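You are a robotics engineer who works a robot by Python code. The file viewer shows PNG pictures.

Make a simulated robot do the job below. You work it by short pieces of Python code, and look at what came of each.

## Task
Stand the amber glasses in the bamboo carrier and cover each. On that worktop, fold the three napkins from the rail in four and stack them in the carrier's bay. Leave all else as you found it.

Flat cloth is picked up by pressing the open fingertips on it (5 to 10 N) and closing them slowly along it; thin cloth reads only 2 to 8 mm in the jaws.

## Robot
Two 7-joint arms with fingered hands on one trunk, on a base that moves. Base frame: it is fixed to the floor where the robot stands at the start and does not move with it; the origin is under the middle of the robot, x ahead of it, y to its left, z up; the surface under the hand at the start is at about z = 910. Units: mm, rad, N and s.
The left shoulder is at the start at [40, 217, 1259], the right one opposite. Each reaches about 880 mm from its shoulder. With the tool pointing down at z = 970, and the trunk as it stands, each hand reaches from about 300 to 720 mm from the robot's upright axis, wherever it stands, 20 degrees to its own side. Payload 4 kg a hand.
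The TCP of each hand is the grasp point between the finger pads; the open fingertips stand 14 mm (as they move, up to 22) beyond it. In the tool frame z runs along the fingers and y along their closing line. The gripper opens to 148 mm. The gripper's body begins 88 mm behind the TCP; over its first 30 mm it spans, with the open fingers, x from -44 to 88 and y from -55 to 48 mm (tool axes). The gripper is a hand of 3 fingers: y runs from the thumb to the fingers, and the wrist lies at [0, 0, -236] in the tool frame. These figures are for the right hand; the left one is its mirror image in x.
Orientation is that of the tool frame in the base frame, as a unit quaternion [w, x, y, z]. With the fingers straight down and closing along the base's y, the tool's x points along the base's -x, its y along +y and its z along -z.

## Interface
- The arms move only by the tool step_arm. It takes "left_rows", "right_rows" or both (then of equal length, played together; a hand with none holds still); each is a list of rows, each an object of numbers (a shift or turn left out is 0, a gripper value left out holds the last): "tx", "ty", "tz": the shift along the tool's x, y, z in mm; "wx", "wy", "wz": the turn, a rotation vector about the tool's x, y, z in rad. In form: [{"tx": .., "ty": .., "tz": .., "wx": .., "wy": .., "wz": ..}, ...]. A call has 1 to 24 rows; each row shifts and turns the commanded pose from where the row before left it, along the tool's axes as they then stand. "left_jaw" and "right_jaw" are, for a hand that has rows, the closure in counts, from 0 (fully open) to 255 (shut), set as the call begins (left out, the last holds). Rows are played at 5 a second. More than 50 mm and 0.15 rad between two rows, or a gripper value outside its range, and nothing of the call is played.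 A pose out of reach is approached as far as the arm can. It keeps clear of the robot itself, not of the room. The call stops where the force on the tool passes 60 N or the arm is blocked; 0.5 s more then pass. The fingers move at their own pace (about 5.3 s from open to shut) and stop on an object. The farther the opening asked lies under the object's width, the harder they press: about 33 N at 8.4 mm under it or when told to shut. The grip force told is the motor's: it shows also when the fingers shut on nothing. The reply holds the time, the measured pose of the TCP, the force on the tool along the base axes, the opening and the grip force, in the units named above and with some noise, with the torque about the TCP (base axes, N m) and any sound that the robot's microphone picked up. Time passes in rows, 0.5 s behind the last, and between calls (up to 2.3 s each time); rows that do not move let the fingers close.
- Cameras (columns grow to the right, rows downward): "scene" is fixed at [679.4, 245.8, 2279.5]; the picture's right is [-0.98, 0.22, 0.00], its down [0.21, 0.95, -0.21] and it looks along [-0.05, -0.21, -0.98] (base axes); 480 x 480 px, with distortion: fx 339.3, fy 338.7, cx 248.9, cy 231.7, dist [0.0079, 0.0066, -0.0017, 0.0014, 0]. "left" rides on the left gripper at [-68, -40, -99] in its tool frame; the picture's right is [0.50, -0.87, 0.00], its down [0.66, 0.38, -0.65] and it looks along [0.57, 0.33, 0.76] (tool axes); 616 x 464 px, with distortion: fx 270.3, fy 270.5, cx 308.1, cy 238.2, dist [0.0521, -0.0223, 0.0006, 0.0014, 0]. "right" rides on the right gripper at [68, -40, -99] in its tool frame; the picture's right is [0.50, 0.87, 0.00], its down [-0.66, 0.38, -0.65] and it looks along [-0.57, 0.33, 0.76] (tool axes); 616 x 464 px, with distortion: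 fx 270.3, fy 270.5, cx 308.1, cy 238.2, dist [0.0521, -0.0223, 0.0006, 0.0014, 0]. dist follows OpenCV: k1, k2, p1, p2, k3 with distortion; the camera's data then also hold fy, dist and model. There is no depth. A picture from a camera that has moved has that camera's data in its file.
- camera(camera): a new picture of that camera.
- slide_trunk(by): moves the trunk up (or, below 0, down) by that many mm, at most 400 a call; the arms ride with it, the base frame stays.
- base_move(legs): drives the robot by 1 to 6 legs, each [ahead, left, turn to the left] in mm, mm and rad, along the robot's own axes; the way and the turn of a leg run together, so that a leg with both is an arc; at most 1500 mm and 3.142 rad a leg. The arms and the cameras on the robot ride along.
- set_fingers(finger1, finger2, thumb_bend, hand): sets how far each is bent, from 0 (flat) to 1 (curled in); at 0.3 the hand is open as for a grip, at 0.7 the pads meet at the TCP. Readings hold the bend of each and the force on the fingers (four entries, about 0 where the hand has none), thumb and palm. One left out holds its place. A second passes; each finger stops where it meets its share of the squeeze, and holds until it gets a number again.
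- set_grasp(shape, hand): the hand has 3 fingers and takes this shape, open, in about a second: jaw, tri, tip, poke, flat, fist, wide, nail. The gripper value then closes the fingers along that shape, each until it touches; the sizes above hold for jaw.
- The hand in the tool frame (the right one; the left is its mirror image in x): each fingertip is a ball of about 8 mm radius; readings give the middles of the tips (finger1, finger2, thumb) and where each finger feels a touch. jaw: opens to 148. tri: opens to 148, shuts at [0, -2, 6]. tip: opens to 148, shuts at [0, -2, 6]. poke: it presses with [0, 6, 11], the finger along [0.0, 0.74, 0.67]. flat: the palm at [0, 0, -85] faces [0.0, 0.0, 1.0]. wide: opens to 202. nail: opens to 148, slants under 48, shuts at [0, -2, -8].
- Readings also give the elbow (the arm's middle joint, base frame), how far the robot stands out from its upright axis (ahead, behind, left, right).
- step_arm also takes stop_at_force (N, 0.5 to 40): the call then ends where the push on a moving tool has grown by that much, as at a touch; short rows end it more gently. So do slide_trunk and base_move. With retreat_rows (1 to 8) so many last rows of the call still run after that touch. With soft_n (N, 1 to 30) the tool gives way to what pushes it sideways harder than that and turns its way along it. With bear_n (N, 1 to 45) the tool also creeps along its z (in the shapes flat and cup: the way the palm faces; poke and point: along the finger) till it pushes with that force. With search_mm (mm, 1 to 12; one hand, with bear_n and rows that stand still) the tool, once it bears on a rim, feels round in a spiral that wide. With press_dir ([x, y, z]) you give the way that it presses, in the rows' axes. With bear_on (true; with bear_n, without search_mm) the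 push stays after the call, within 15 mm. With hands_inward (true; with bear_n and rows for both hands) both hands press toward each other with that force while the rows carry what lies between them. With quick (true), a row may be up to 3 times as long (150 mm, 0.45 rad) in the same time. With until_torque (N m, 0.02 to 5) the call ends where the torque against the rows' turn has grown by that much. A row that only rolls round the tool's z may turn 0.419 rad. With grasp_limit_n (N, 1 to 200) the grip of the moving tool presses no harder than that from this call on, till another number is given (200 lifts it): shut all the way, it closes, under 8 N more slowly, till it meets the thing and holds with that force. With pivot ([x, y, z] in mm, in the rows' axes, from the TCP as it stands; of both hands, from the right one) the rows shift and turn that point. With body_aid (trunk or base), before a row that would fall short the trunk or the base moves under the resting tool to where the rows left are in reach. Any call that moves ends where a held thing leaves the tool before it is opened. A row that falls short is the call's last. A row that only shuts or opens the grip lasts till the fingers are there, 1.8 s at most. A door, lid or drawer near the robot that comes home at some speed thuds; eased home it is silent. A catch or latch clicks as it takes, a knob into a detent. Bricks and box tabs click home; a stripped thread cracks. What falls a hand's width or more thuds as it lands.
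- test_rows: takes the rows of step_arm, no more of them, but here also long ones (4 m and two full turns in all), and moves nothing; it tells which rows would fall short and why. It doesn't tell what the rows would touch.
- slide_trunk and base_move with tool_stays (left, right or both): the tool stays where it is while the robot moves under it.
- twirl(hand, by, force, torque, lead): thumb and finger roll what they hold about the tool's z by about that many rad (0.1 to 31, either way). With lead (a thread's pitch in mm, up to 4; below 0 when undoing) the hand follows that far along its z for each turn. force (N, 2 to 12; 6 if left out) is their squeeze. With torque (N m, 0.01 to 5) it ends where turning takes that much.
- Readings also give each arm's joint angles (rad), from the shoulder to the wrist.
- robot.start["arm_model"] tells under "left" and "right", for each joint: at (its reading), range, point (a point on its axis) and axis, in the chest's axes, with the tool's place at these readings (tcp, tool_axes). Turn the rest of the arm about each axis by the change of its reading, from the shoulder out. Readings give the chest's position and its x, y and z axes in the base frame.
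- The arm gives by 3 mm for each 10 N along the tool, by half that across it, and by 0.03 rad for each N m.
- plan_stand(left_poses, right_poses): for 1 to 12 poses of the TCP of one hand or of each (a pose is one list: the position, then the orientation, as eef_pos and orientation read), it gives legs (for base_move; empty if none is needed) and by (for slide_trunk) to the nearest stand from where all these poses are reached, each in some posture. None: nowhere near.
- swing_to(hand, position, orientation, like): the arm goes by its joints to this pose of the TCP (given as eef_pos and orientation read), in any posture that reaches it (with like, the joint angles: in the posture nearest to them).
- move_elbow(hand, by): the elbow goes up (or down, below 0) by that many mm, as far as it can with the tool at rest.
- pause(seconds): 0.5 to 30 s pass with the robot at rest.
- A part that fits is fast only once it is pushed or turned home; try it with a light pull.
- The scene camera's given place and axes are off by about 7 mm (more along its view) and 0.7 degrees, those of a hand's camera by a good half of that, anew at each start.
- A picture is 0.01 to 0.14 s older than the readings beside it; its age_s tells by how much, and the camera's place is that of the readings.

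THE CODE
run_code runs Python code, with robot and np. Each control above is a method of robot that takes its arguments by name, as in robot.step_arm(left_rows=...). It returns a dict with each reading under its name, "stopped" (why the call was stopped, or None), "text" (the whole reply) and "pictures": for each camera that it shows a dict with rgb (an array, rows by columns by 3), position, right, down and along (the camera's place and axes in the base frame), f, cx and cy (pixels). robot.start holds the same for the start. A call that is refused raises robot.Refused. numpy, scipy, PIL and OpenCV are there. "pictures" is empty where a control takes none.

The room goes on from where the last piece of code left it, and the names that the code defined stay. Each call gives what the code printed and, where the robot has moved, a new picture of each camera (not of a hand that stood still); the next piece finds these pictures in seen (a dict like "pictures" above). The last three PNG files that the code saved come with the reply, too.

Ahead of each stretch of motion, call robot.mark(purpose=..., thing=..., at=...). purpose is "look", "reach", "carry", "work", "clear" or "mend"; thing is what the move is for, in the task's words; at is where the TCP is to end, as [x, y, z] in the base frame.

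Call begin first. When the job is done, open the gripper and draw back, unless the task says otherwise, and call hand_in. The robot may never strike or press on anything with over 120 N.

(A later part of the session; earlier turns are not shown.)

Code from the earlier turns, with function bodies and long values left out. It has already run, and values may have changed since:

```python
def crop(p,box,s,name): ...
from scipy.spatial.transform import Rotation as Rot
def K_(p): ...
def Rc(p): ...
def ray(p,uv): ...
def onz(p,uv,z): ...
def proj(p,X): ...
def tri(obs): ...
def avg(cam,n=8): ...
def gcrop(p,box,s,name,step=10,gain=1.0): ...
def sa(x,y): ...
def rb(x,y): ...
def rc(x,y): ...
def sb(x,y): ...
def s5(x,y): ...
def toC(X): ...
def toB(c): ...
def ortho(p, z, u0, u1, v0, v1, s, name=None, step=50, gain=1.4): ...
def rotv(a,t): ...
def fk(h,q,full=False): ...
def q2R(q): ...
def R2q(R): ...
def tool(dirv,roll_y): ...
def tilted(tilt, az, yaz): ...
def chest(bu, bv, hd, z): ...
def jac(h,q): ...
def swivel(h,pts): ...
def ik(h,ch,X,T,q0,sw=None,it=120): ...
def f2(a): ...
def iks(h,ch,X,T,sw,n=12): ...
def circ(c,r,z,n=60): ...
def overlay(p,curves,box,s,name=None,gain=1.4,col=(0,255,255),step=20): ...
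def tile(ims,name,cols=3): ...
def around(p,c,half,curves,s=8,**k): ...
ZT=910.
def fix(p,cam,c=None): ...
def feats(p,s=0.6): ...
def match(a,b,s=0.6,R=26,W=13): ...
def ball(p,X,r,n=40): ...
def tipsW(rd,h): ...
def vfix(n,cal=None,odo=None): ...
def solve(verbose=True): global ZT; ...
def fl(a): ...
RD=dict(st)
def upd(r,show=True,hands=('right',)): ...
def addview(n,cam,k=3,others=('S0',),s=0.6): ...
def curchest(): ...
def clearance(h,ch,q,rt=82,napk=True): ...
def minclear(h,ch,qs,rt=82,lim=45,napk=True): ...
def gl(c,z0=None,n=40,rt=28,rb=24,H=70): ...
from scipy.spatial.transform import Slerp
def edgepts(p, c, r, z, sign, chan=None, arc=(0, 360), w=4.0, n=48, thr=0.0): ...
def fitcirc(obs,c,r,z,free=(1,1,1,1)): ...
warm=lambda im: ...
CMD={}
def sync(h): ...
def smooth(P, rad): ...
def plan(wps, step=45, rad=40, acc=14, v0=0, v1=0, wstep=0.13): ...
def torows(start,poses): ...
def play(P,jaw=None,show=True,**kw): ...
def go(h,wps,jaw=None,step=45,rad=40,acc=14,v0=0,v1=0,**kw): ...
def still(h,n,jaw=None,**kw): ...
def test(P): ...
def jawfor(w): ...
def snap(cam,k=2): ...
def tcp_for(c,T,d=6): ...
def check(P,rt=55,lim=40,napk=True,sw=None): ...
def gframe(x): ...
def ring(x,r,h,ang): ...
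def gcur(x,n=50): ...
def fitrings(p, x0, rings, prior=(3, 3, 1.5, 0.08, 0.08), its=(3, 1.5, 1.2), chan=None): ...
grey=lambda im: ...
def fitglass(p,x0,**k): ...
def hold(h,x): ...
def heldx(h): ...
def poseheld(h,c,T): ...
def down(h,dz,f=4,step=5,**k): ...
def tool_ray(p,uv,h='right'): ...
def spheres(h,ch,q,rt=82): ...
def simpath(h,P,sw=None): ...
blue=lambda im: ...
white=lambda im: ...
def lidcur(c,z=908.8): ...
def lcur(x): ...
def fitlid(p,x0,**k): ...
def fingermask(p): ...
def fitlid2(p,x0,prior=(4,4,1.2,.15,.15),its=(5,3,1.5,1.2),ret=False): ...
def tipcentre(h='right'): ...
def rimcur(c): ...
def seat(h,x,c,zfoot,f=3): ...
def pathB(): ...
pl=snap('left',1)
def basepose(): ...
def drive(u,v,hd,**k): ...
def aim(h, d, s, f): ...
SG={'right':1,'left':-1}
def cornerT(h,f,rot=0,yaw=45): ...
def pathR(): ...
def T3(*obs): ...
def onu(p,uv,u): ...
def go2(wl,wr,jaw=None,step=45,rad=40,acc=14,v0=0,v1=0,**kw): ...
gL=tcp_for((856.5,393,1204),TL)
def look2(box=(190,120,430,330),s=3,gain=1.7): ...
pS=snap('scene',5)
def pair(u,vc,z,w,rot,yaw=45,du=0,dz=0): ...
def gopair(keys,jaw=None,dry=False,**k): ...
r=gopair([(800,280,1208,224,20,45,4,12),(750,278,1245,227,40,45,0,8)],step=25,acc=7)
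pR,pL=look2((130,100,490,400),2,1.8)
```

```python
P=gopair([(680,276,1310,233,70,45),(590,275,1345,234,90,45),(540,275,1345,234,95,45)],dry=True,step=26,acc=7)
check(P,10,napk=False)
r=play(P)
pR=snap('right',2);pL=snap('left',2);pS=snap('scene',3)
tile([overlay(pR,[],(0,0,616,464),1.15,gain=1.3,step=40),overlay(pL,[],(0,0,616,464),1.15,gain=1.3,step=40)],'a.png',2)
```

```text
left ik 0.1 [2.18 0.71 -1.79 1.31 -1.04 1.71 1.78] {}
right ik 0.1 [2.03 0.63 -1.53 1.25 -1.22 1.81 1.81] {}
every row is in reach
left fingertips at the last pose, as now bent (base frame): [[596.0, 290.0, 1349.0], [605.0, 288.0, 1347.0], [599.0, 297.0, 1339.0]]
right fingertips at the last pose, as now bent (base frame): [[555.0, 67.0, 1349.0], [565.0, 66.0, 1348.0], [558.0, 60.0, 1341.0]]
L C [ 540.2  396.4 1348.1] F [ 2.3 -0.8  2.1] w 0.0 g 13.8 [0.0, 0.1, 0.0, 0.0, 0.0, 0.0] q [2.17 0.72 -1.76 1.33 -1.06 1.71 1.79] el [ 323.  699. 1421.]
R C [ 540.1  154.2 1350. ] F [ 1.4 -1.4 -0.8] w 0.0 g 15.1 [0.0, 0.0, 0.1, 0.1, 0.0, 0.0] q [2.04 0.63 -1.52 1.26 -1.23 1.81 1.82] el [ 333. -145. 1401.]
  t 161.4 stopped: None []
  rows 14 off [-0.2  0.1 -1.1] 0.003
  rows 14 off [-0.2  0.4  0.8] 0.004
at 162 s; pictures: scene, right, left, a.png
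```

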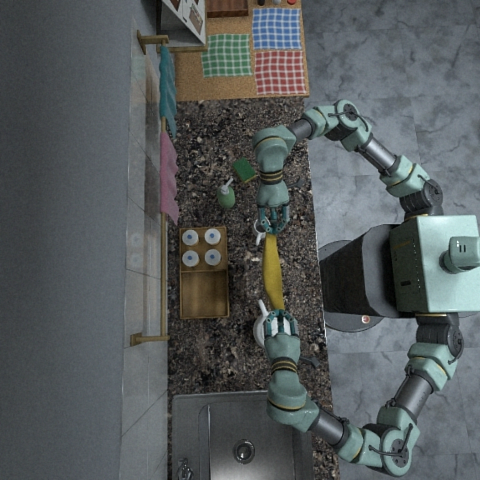

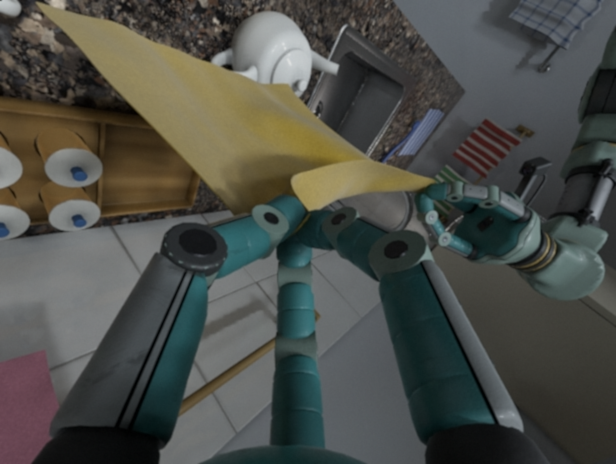

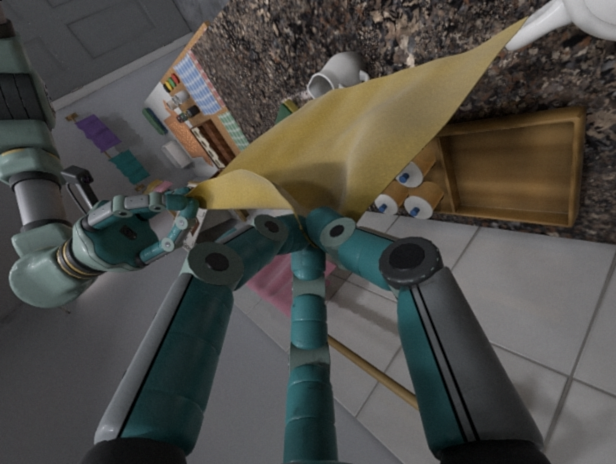

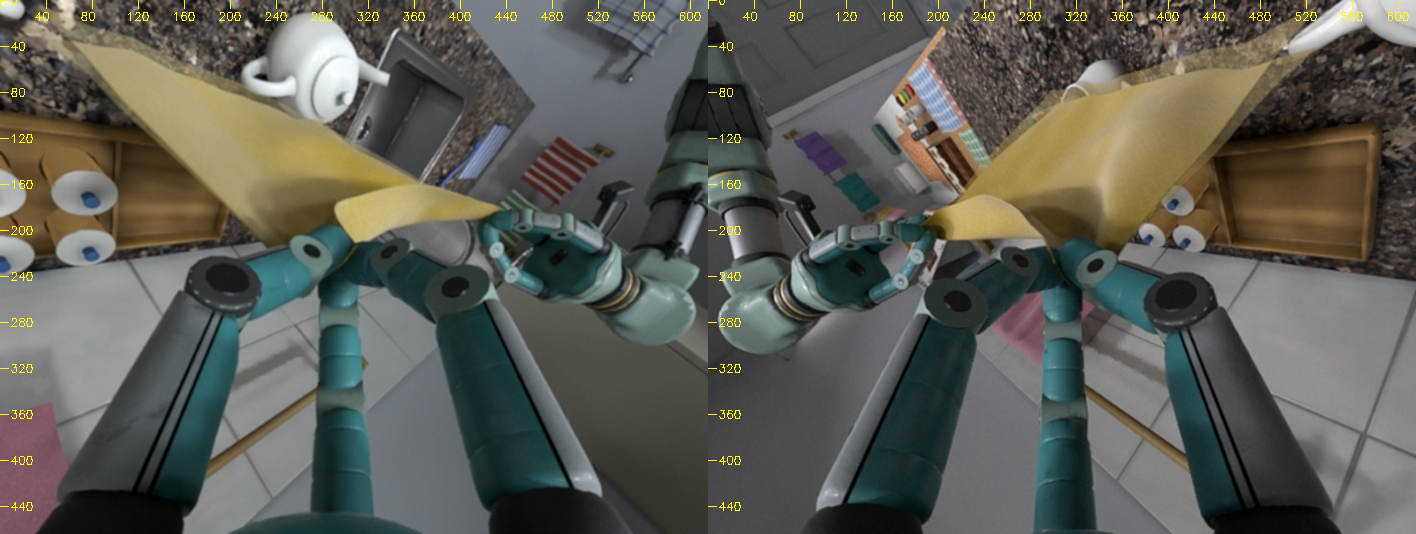

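```python
print('ring',[onu(pl,(490,66),u) for u in (300,320,340,360)])
print('handle',[onu(pl,(465,38),u) for u in (300,320,340)])
S=vfix('S0')
for z in (880,895,908): print('cork corner',toC(onz(S,s5(946,484),z)),toC(onz(S,s5(283,507),z)),'red',toC(onz(S,s5(686,473),z)))
print('sponge',[toC(onz(S,sa(*a),937)) for a in [(495,330),(563,283),(636,385),(565,432)]])
ortho(S,ZT,280,800,-620,50,1.6,'a.png');
pL2=snap('left',1);pR2=snap('right',1)
tile([overlay(pR2,[],(0,0,616,300),1.15,gain=1.3,step=40),overlay(pL2,[],(0,0,616,300),1.15,gain=1.3,step=40)],'b.png',2)
```

```text
ring [array([300. ,  13.8, 984.4]), array([ 320. , -287. ,  464.7]), array([ 340. , -587.7,  -55. ]), array([ 360. , -888.5, -574.7])]
handle [array([ 300. ,  185.5, 1222.5]), array([320. ,  56.5, 941.2]), array([340. , -72.4, 659.9])]
cork corner [ 302.  -567.6  880. ] [ 914.5 -571.5  880. ] red [ 541.5 -590.1  880. ]
cork corner [ 305.4 -557.7  895. ] [ 911.4 -561.5  895. ] red [ 542.4 -580.   895. ]
cork corner [ 308.4 -549.1  908. ] [ 908.7 -552.9  908. ] red [ 543.1 -571.1  908. ]
sponge [array([ 665.9, -222.7,  937. ]), array([ 616.4, -256.2,  937. ]), array([ 568.3, -176.9,  937. ]), array([ 619.6, -144.3,  937. ])]
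at 165 s; pictures: a.png, b.png
```

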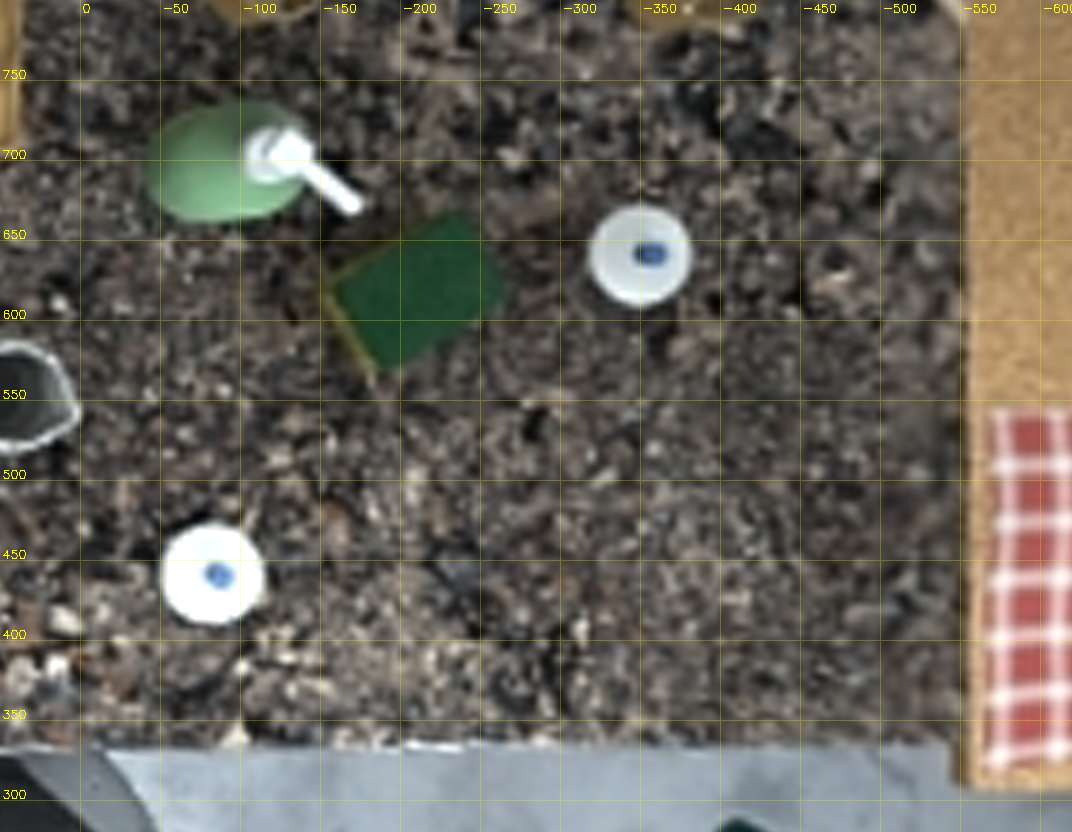

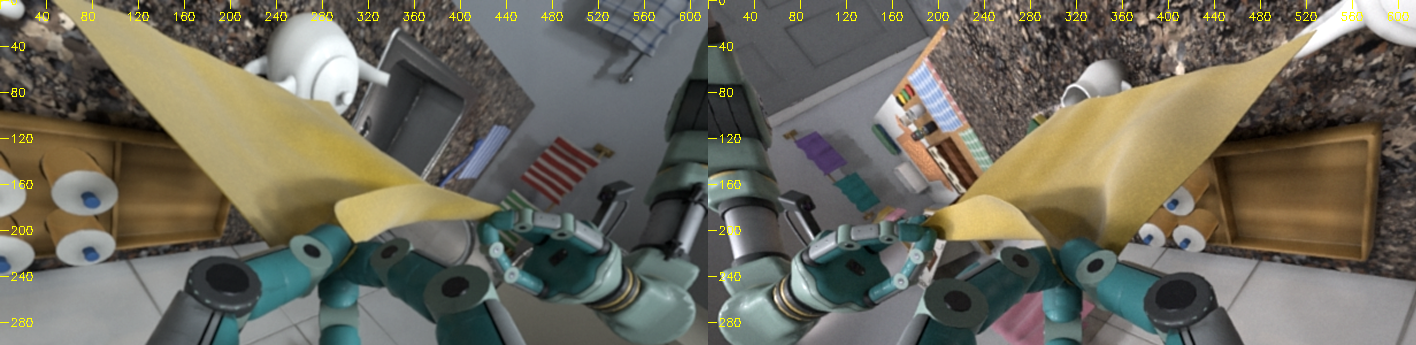

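```python
robot.mark(purpose='carry',thing='yellow napkin to the free end of the worktop',at=fl(toB([525,-370,1345])))
r=drive(12,-365,0)
pR=snap('right',1);pL=snap('left',1);pS=snap('scene',1)
tile([overlay(pR,[],(0,0,616,300),1.15,gain=1.3,step=40),overlay(pL,[],(0,0,616,300),1.15,gain=1.3,step=40)],'a.png',2)
```

```text
L C [ 521.4 -221.  1348.3] F [ 2.2 -0.8  2. ] w 0.0 g 14.7 [0.0, 0.0, 0.0, 0.0, 0.1, 0.0] q [2.17 0.72 -1.76 1.33 -1.06 1.71 1.79] el [ 295.   76. 1421.]
R C [ 528.6 -463.4 1350.2] F [ 1.2 -1.5 -0.4] w 0.0 g 15.3 [0.0, 0.0, 0.0, 0.0, 0.0, 0.0] q [2.04 0.63 -1.52 1.26 -1.23 1.81 1.82] el [ 331. -768. 1401.]
  t 168.8 stopped: None []
base [   9.4 -364.3    0.2]
at 169 s; pictures: scene, right, left, a.png
```

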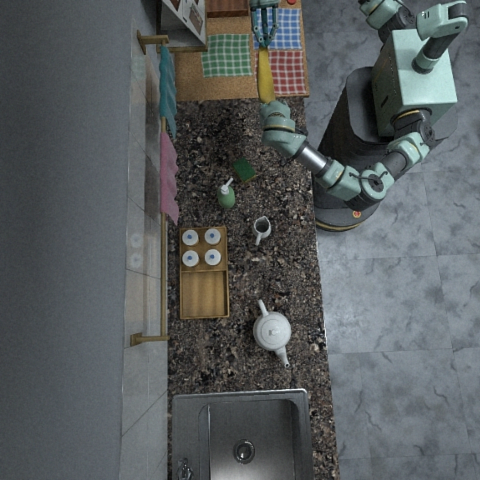

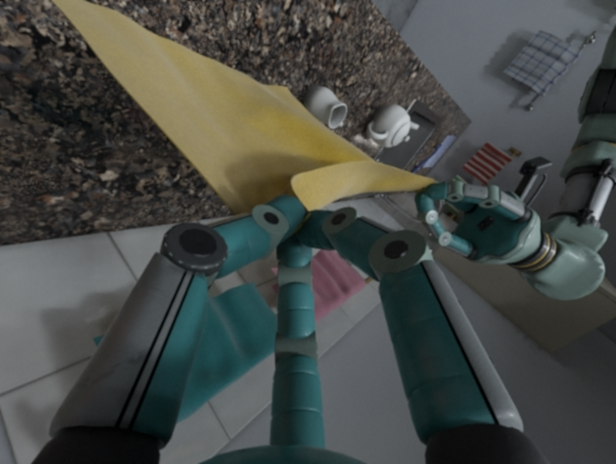

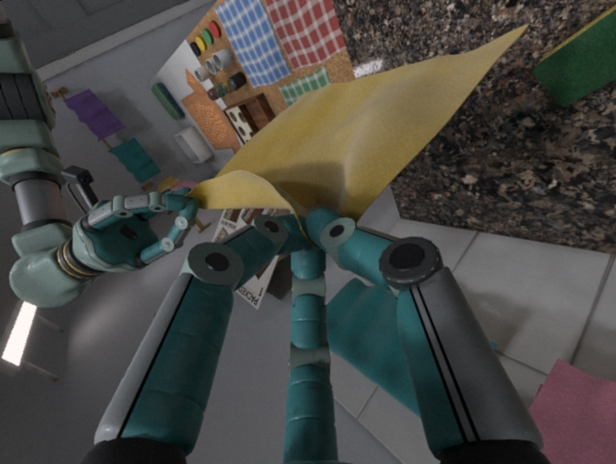

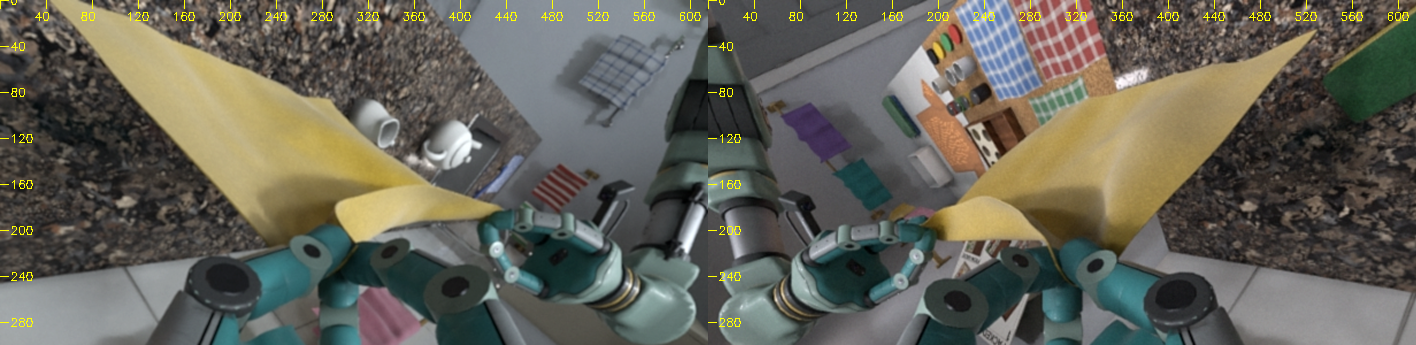

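```python
bL=T3((pL,(528,24.5)),(pR,(288,86)))
def onz_c(p,uv,z): return toC(onz(p,uv,z))
print(onz_c(pR,(46,-6),bL[2]),onz_c(pL,(306,92),bL[2]))
print('pinch',toC(tipsW(RD,'left')).mean(0),toC(tipsW(RD,'right')).mean(0))
tile([overlay(pR,[],(0,0,340,240),2.1,gain=1.3),overlay(pL,[],(200,0,540,240),2.1,gain=1.3)],'a.png',2)
# teal corners for later
print('teal',onu(pR,(93,338),852),onu(pL,(440,328),852))
```

```text
[ 525.8 -217.3 1083.6] [0.7 0.7]
[ 529.6 -485.8 1083.6] [ 523.4 -503.2 1083.6]
pinch [ 523.3 -227.  1344.9] [ 531.1 -458.9 1345.3]
teal [ 852.  -471.5 1188.8] [ 852.  -279.3 1209.7]
at 169 s; pictures: a.png
```

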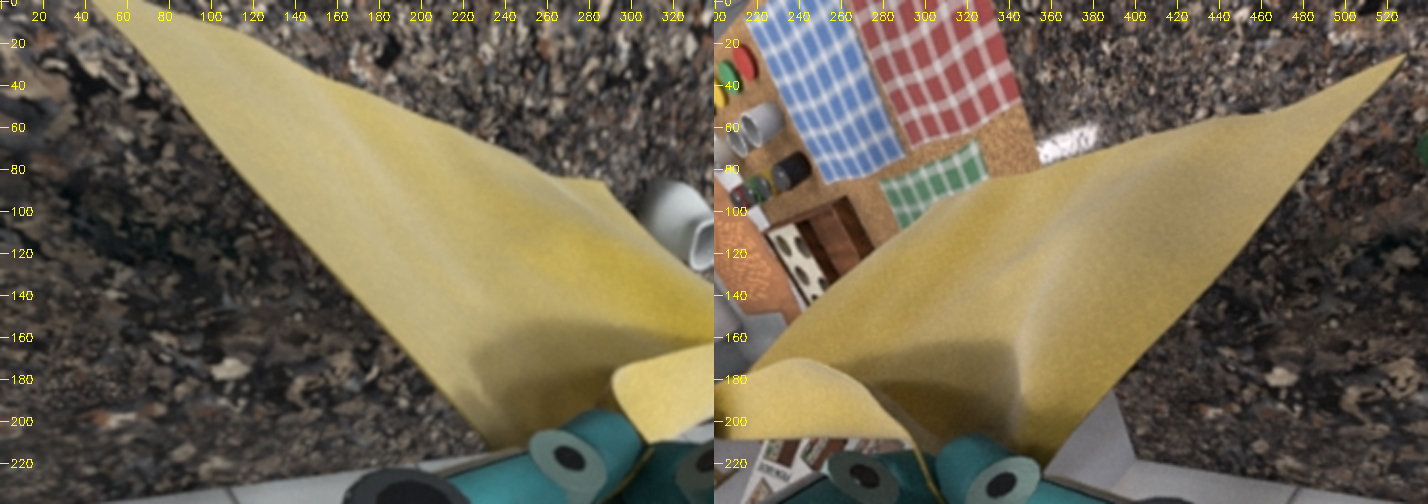

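```python
VC=-362
P=gopair([(410,VC,1230,238,95,43),(398,VC,1174,239,95,42),(470,VC,1115,240,95,40),(545,VC,1047,240,92,40)],dry=True,step=26,rad=22,acc=6)
check(P,10,napk=False); print(len(P['left']))
robot.mark(purpose='work',thing='yellow napkin, first fold',at=fl(toB([545,VC,1047])))
r=play(P)
pR=snap('right',1);pL=snap('left',1);pS=snap('scene',3)
def tops(z=None,box=(330,640,-560,-160),s=1.7,ps=None,name='a.png'):
    tile([ortho(p_,ZT+2 if z is None else z,*box,s,gain=1.3) for p_ in (ps or (pL,pR,pS))],name,2)
tops()
```

```text
left ik 0.1 [1.70 0.75 -1.88 1.56 -1.14 1.10 1.80] {}
right ik 0.2 [1.56 0.78 -1.64 1.56 -1.34 1.24 1.85] {}
every row is in reach
left fingertips at the last pose, as now bent (base frame): [[493.0, -335.0, 1051.0], [502.0, -338.0, 1050.0], [496.0, -327.0, 1043.0]]
right fingertips at the last pose, as now bent (base frame): [[456.0, -565.0, 1052.0], [463.0, -568.0, 1045.0], [454.0, -572.0, 1041.0]]
20
L C [ 544.9 -237.8 1051.4] F [ 1.9 -1.1  2. ] w 0.0 g 15.2 [0.1, 0.1, 0.1, 0.0, 0.0, 0.1] q [1.71 0.76 -1.87 1.58 -1.16 1.10 1.82] el [ 334.   88. 1289.]
R C [ 546.4 -484.5 1051.1] F [ 0.4 -1.2 -0.6] w 0.0 g 15.0 [0.0, 0.0, 0.0, 0.1, 0.1, 0.0] q [1.56 0.78 -1.64 1.58 -1.35 1.24 1.86] el [ 332. -813. 1255.]
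  t 175.4 stopped: None []
  rows 20 off [-0.3  0.4 -0.2] 0.004
  rows 20 off [ 1.3  1.4 -0.5] 0.003
at 175 s; pictures: scene, right, left, a.png
```

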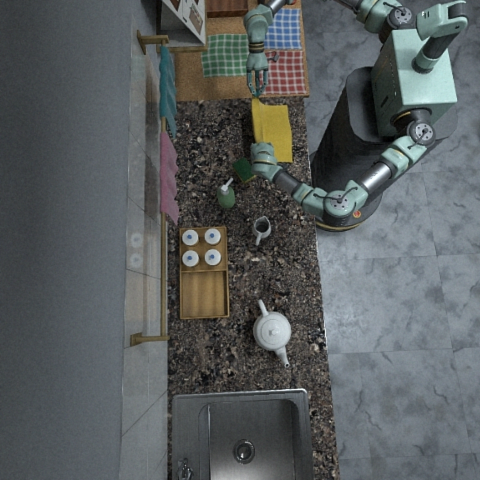

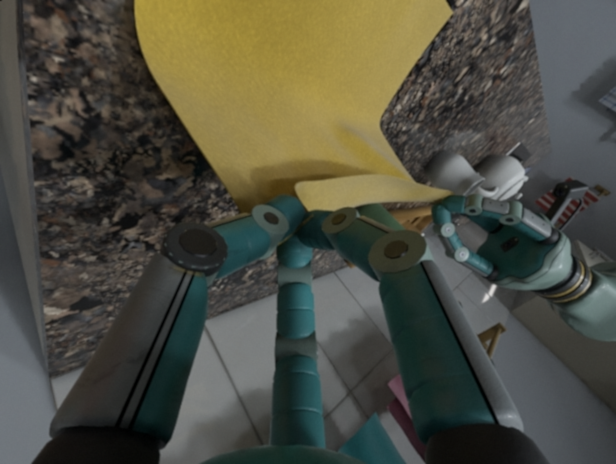

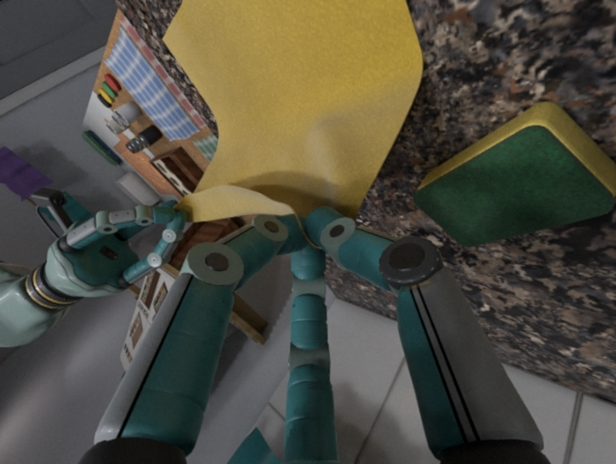

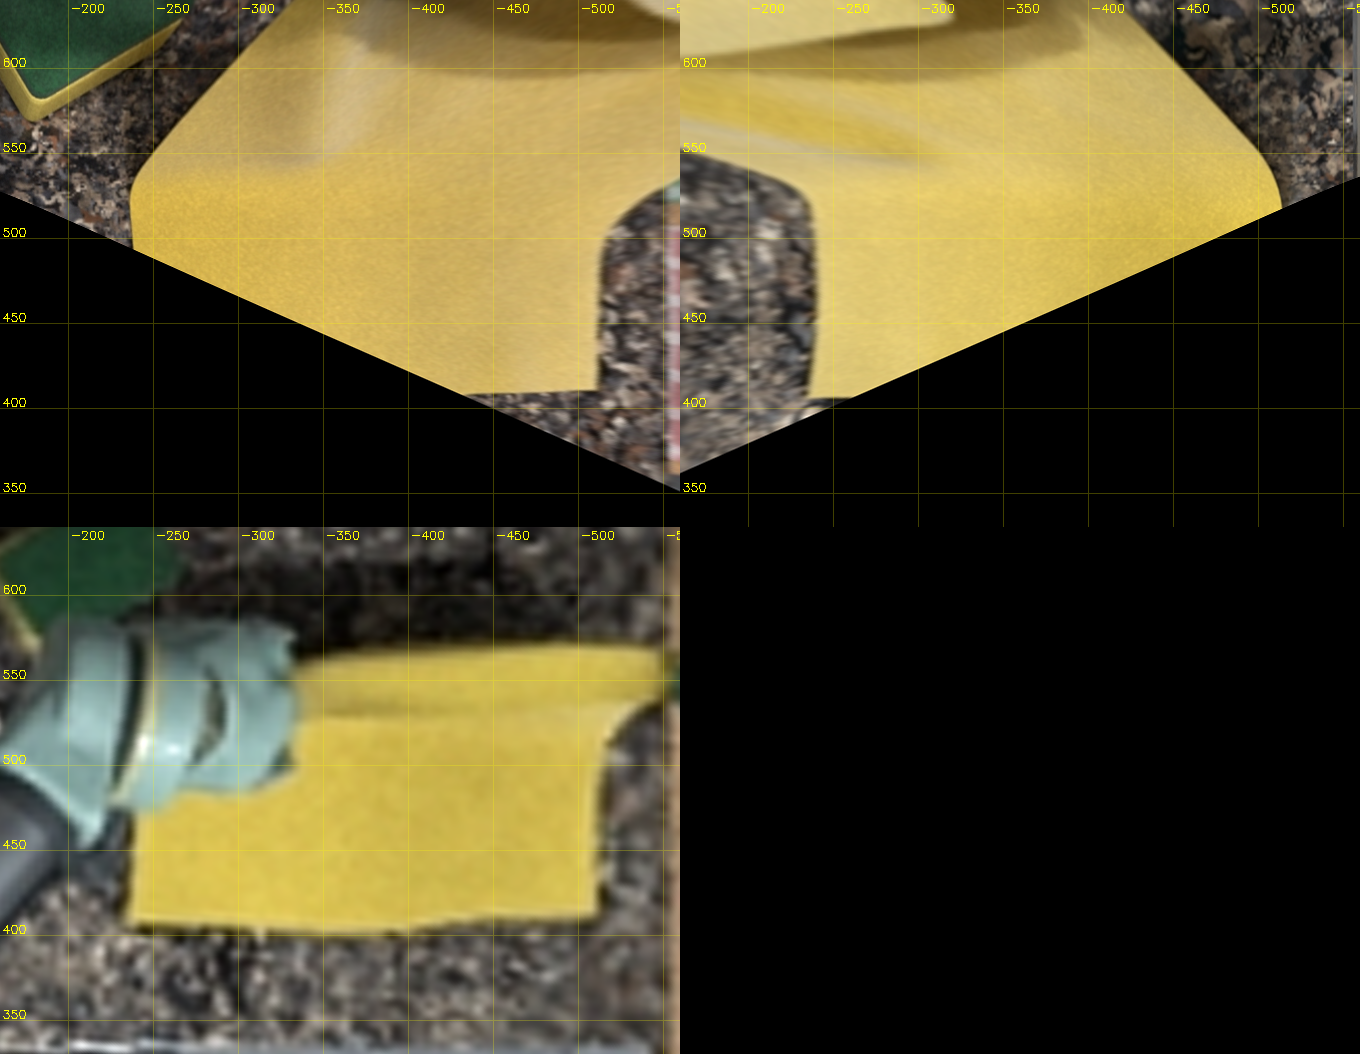

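```python
VC=-372.5
robot.mark(purpose='work',thing='yellow napkin, first fold',at=fl(toB([418,VC,938])))
P=gopair([(495,-367,1020,242,92,40),(440,-371,966,244,90,39,-2),(419,VC,937,245,90,38,-4)],dry=True,step=18,rad=25,acc=5)
check(P,10,napk=False)
r=play(P)
pR=snap('right',1);pL=snap('left',1);pS=snap('scene',3)
tops()
```

```text
left ik 0.2 [1.60 0.88 -2.08 2.06 -1.54 0.62 2.34] {}
right ik 0.1 [1.37 0.99 -1.76 2.03 -1.63 0.87 2.19] {}
every row is in reach
left fingertips at the last pose, as now bent (base frame): [[365.0, -321.0, 941.0], [375.0, -323.0, 940.0], [369.0, -313.0, 933.0]]
right fingertips at the last pose, as now bent (base frame): [[332.0, -556.0, 942.0], [339.0, -559.0, 935.0], [330.0, -564.0, 930.0]]
L C [ 416.1 -245.4  941.5] F [ 2.1 -1.4  2.3] w 0.0 g 14.7 [0.0, 0.1, 0.0, 0.0, 0.1, 0.0] q [1.60 0.89 -2.09 2.07 -1.54 0.62 2.34] el [ 300.  124. 1253.]
R C [ 422.1 -498.   941.9] F [ 1.1 -0.9 -0.2] w 0.0 g 15.0 [0.1, 0.0, 0.1, 0.0, 0.1, 0.0] q [1.35 1.00 -1.74 2.04 -1.65 0.87 2.20] el [ 269. -867. 1207.]
  t 178.4 stopped: None []
  rows 13 off [-0.9  0.9 -0.2] 0.005
  rows 13 off [1.1 0.7 0.2] 0.006
at 179 s; pictures: scene, right, left, a.png
```

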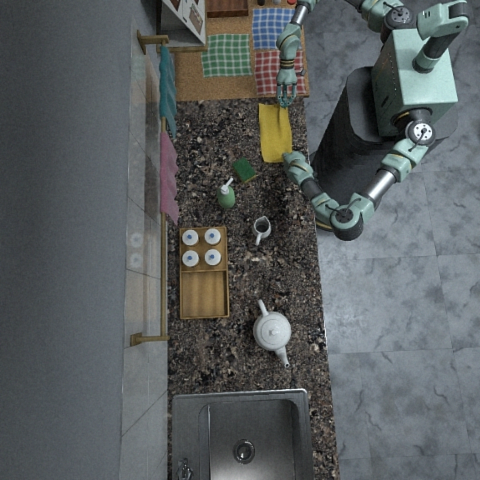

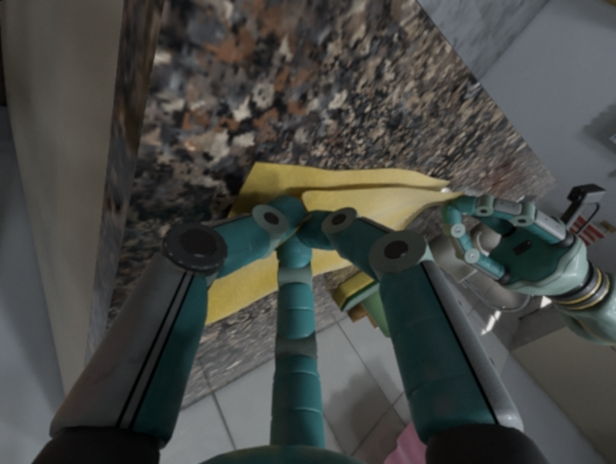

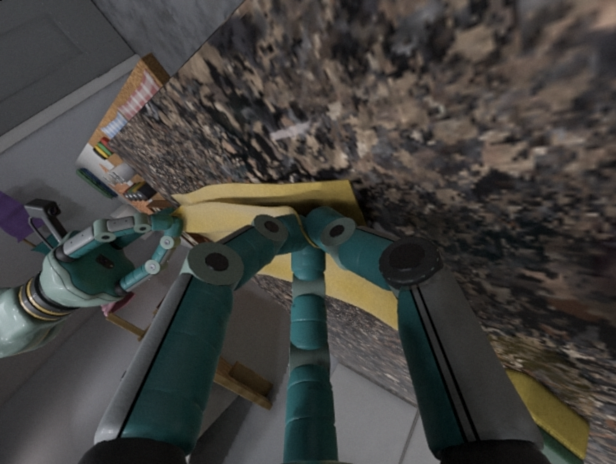

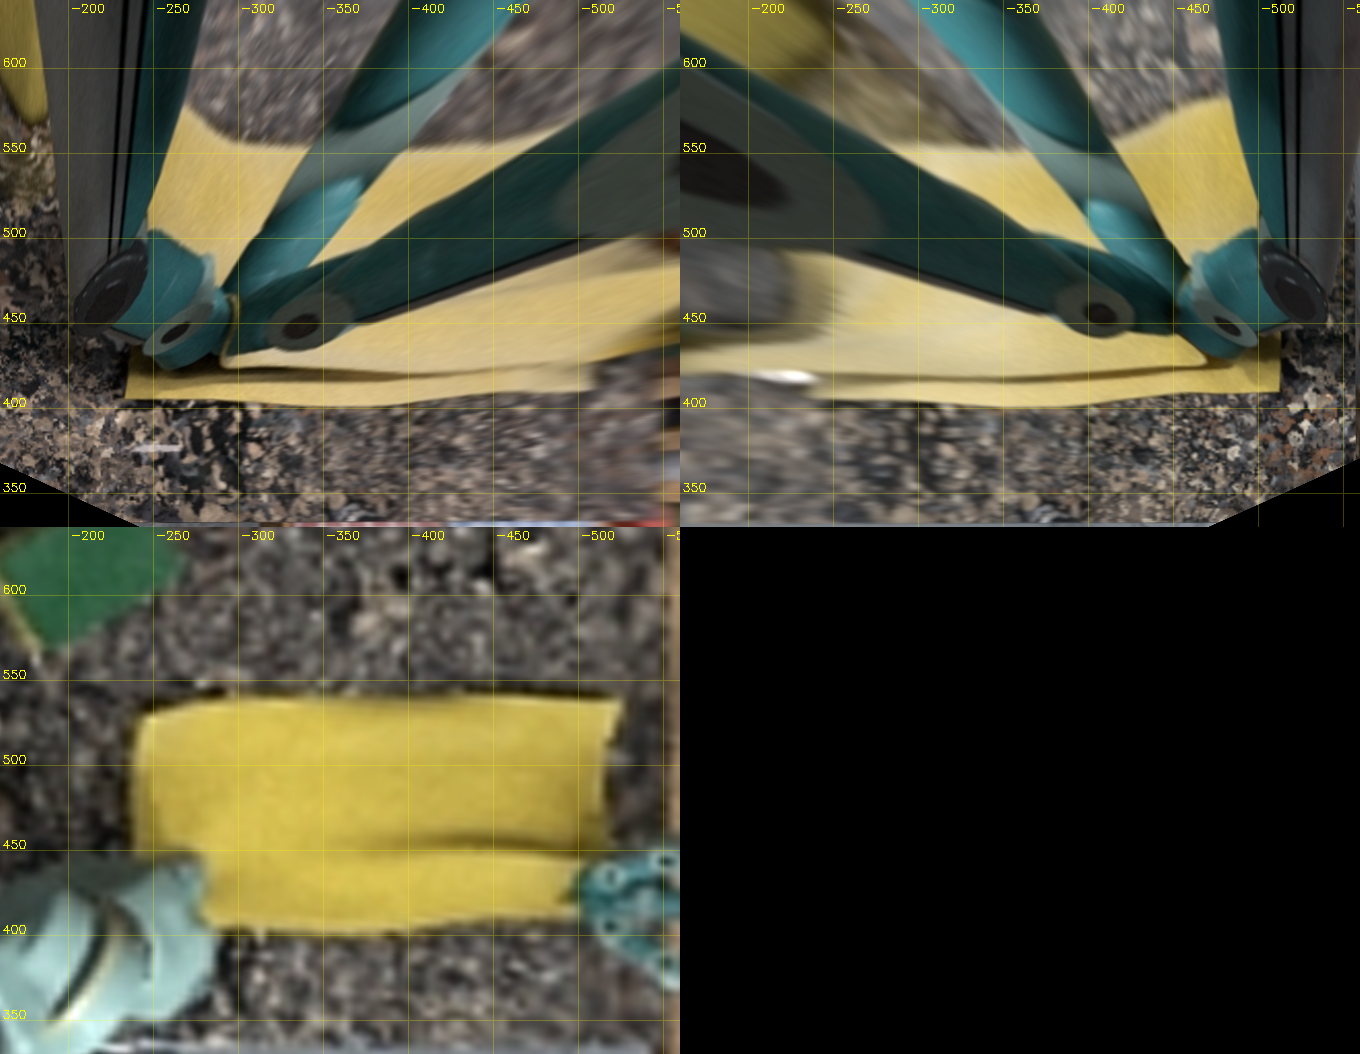

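```python
def release_pair(op=26):
    XL,TLc=CMD['left'];XR,TRc=CMD['right']
    offs=[(0,0),(0,0),(2,0),(8,1),(18,3),(28,10),(36,24)]
    return play({'left':[(XL+toB([0,o,z]),TLc) for o,z in offs],'right':[(XR+toB([0,-o,z]),TRc) for o,z in offs]},jaw=jawfor(op))
robot.mark(purpose='clear',thing='yellow napkin, folded in half',at=fl(CMD['left'][0]+toB([0,36,24])))
r=release_pair()
pR=snap('right',1);pL=snap('left',1);pS=snap('scene',4)
tops()
```

```text
L C [ 416.6 -209.7  965.6] F [ 1.8 -1.1  1.3] w 26.9 g 0.1 [0.0, 0.0, 0.1, 0.0, 0.1, 0.0] q [1.65 1.00 -2.06 2.08 -1.45 0.73 2.16] el [ 270.  150. 1263.]
R C [ 422.6 -534.   965.1] F [ 0.1 -1.3 -0.5] w 25.9 g 0.1 [0.0, 0.1, 0.1, 0.0, 0.1, 0.1] q [1.39 1.09 -1.71 2.04 -1.55 0.96 2.06] el [ 243. -886. 1221.]
  t 182.0 stopped: None []
  rows 7 off [-0.4  0.6 -0.1] 0.004
  rows 7 off [ 1.6  0.7 -0.6] 0.006
at 182 s; pictures: scene, right, left, a.png
```

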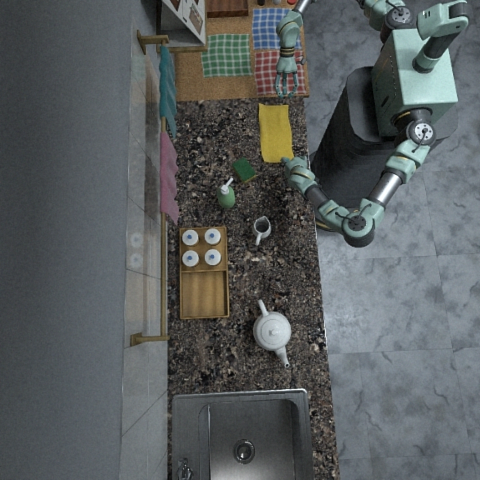

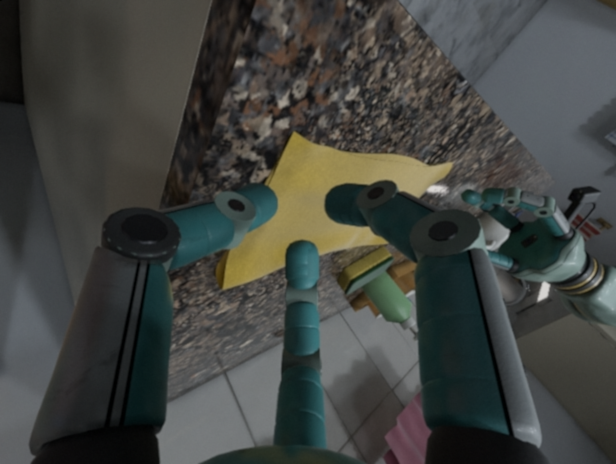

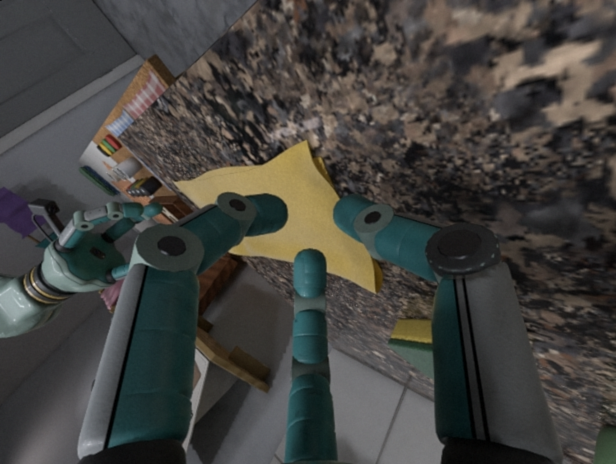

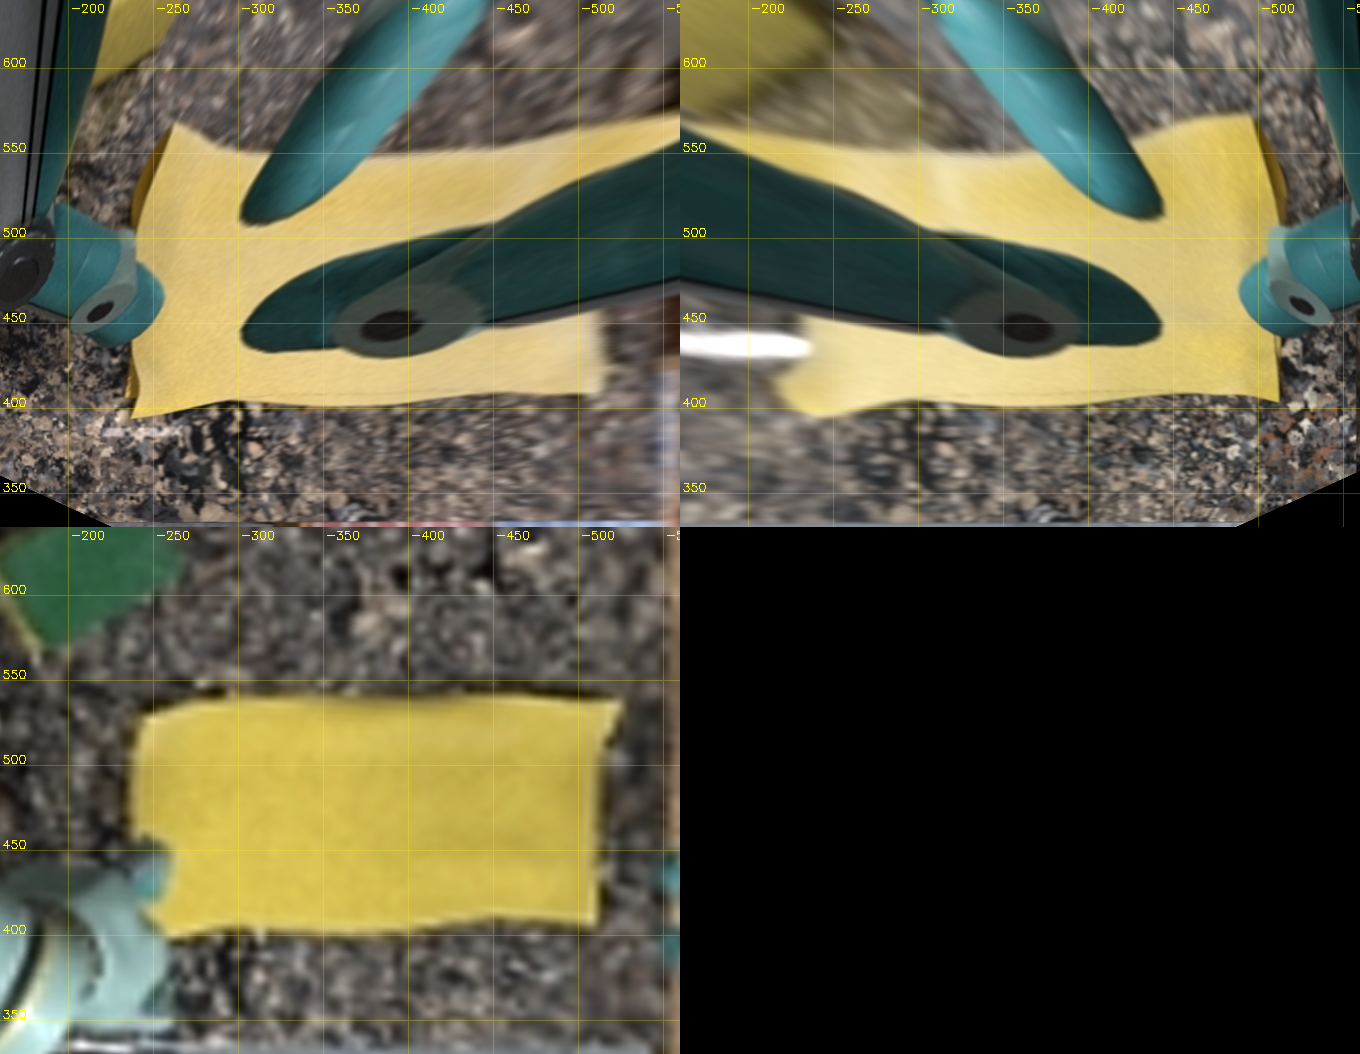

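```python
TV=aim('left',[0,0,-1],[0,1,0],'th')
cE=np.array([468,-262,932.])
Tpark=cornerT('right','th',50,45); cpark=np.array([560,-590,1130.])
robot.mark(purpose='reach',thing='yellow napkin, left short edge',at=fl(toB(cE-[0,0,9])))
TmL=Slerp([0,1],Rot.from_matrix([CMD['left'][1],TV])); TmR=Slerp([0,1],Rot.from_matrix([CMD['right'][1],Tpark]))
P=plan({'left':[(toB([462,-256,972]),TmL(.85).as_matrix()),(toB(cE),TV)],'right':[(toB([525,-580,1095]),TmR(.8).as_matrix()),(toB(cpark),Tpark)]},step=32,rad=25,acc=9)
check(P,30)
r=play(P,jaw=jawfor(44))
pL=snap('left',2); print(toC(tipsW(RD,'left')))
overlay(pL,[ball(pL,X-[0,0,X[2]-917],8) for X in tipsW(RD,'left')],(130,60,490,340),3.2,'a.png',gain=1.3);
```

```text
left ik 0.2 [1.82 0.34 -2.25 1.84 -1.77 1.11 2.66] {}
right ik 0.2 [1.48 1.19 -1.46 1.86 -1.35 0.80 1.51] {}
every row is in reach
left fingertips at the last pose, as now bent (base frame): [[396.0, -345.0, 926.0], [432.0, -351.0, 926.0], [419.0, -317.0, 926.0]]
right fingertips at the last pose, as now bent (base frame): [[438.0, -662.0, 1121.0], [465.0, -667.0, 1144.0], [462.0, -689.0, 1115.0]]
L C [ 467.6 -261.5  931.8] F [ 0.4 -0.1  0.1] w 44.4 g 0.0 [0.1, 0.0, 0.0, 0.0, 0.0, 0.0] q [1.77 0.38 -2.16 1.86 -1.85 1.20 2.65] el [ 395.  -30. 1313.]
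R C [ 560.4 -589.2 1130.1] F [ 1.2 -1.2 -0.5] w 43.4 g 0.0 [0.0, 0.0, 0.1, 0.0, 0.0, 0.1] q [1.50 1.20 -1.47 1.88 -1.36 0.79 1.54] el [ 213. -906. 1251.]
  t 185.4 stopped: None []
  rows 11 off [-0.4  0.5 -0.2] 0.006
  rows 11 off [0.4 0.8 0.1] 0.002
[[ 441.6 -276.5  926.1]
 [ 493.3 -276.4  926.3]
 [ 468.3 -232.3  925.1]]
at 185 s; pictures: scene, right, left, a.png
```

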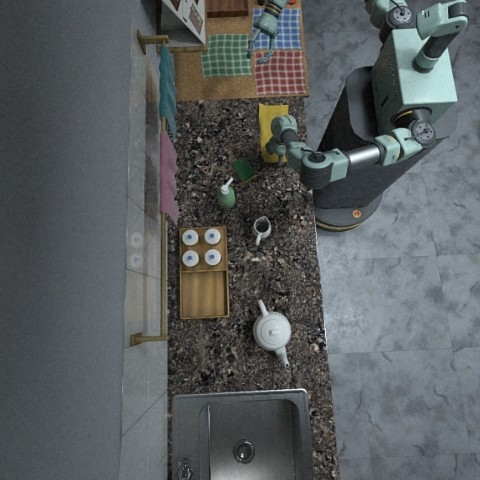

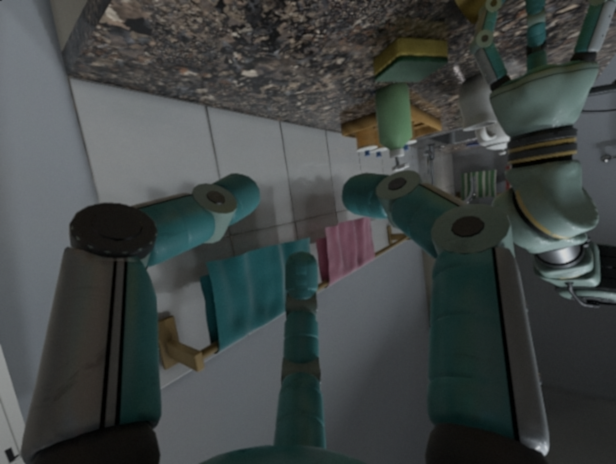

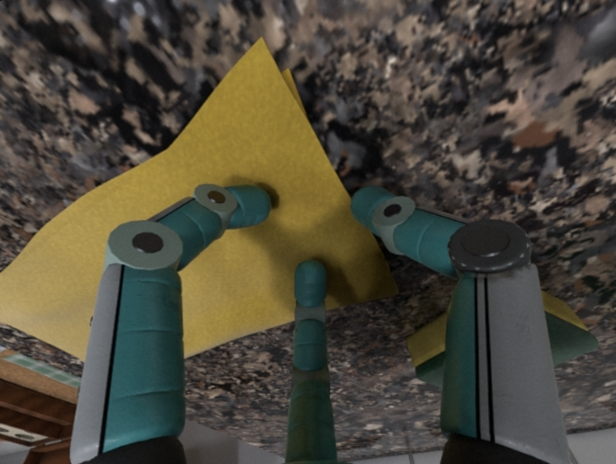

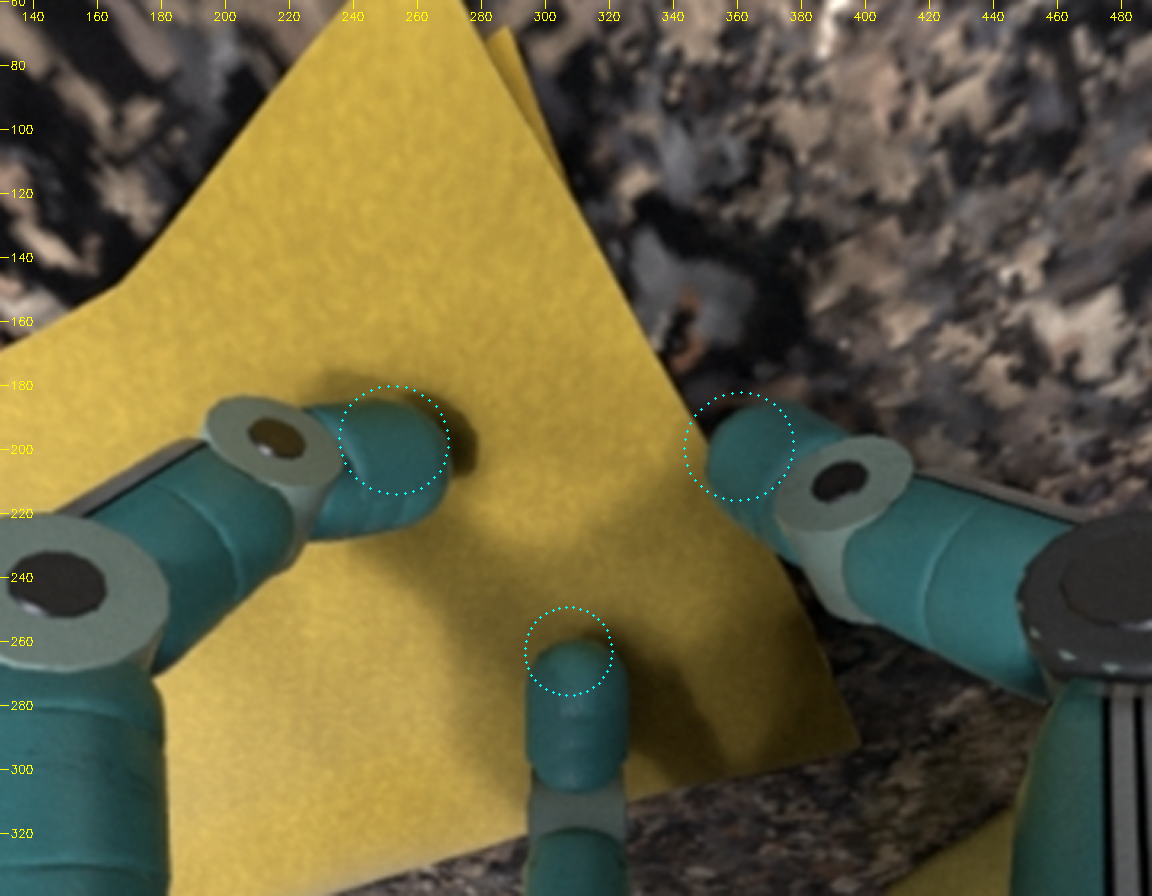

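```python
robot.mark(purpose='reach',thing='yellow napkin, left short edge',at=fl(toB(cE-[0,0,9])))
X,T=CMD['left']
r=play({'left':[(X-[0,0,z],T) for z in (2.5,5,5,5,5)]},bear_n=7); sync('left')
print(r.get('left_mean force'),toC(tipsW(RD,'left')))
pA=snap('left',1)
r=still('left',10,jaw=255,bear_n=7,grasp_limit_n=7); sync('left')
print(r.get('left_mean force'),toC(tipsW(RD,'left')))
pL=snap('left',2);pS=snap('scene',3)
tile([overlay(pA,[],(130,20,490,380),2,gain=1.3),overlay(pL,[],(130,20,490,380),2,gain=1.3)],'a.png',2)
```

```text
L C [ 468.  -261.9  925.2] F [-0.5 -0.1  8.6] w 45.5 g 0.1 [0.0, 0.0, 0.1, 0.0, 0.0, 0.0] q [1.76 0.38 -2.17 1.85 -1.87 1.19 2.65] el [ 396.  -30. 1308.]
  t 186.7 stopped: None []
  rows 5 off [ 0.   0.1 -1.8] 0.003
[-0.08, -0.09, 9.02] [[ 441.6 -276.4  920.2]
 [ 493.8 -275.6  920. ]
 [ 468.7 -232.8  918.5]]
L C [ 467.4 -261.1  926.6] F [-0.4  1.3  7.2] w 3.8 g 7.2 [0.0, 0.0, 0.0, 0.0, 0.0, 0.2] q [1.76 0.38 -2.17 1.85 -1.87 1.20 2.65] el [ 396.  -30. 1309.]
  t 191.2 stopped: None []
  rows 10 off [-0.6  0.8  1.4] 0.004
[-0.39, 0.94, 6.85] [[ 456.5 -266.5  920.6]
 [ 475.8 -266.3  920.9]
 [ 467.5 -252.3  919.8]]
at 191 s; pictures: scene, left, a.png
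```

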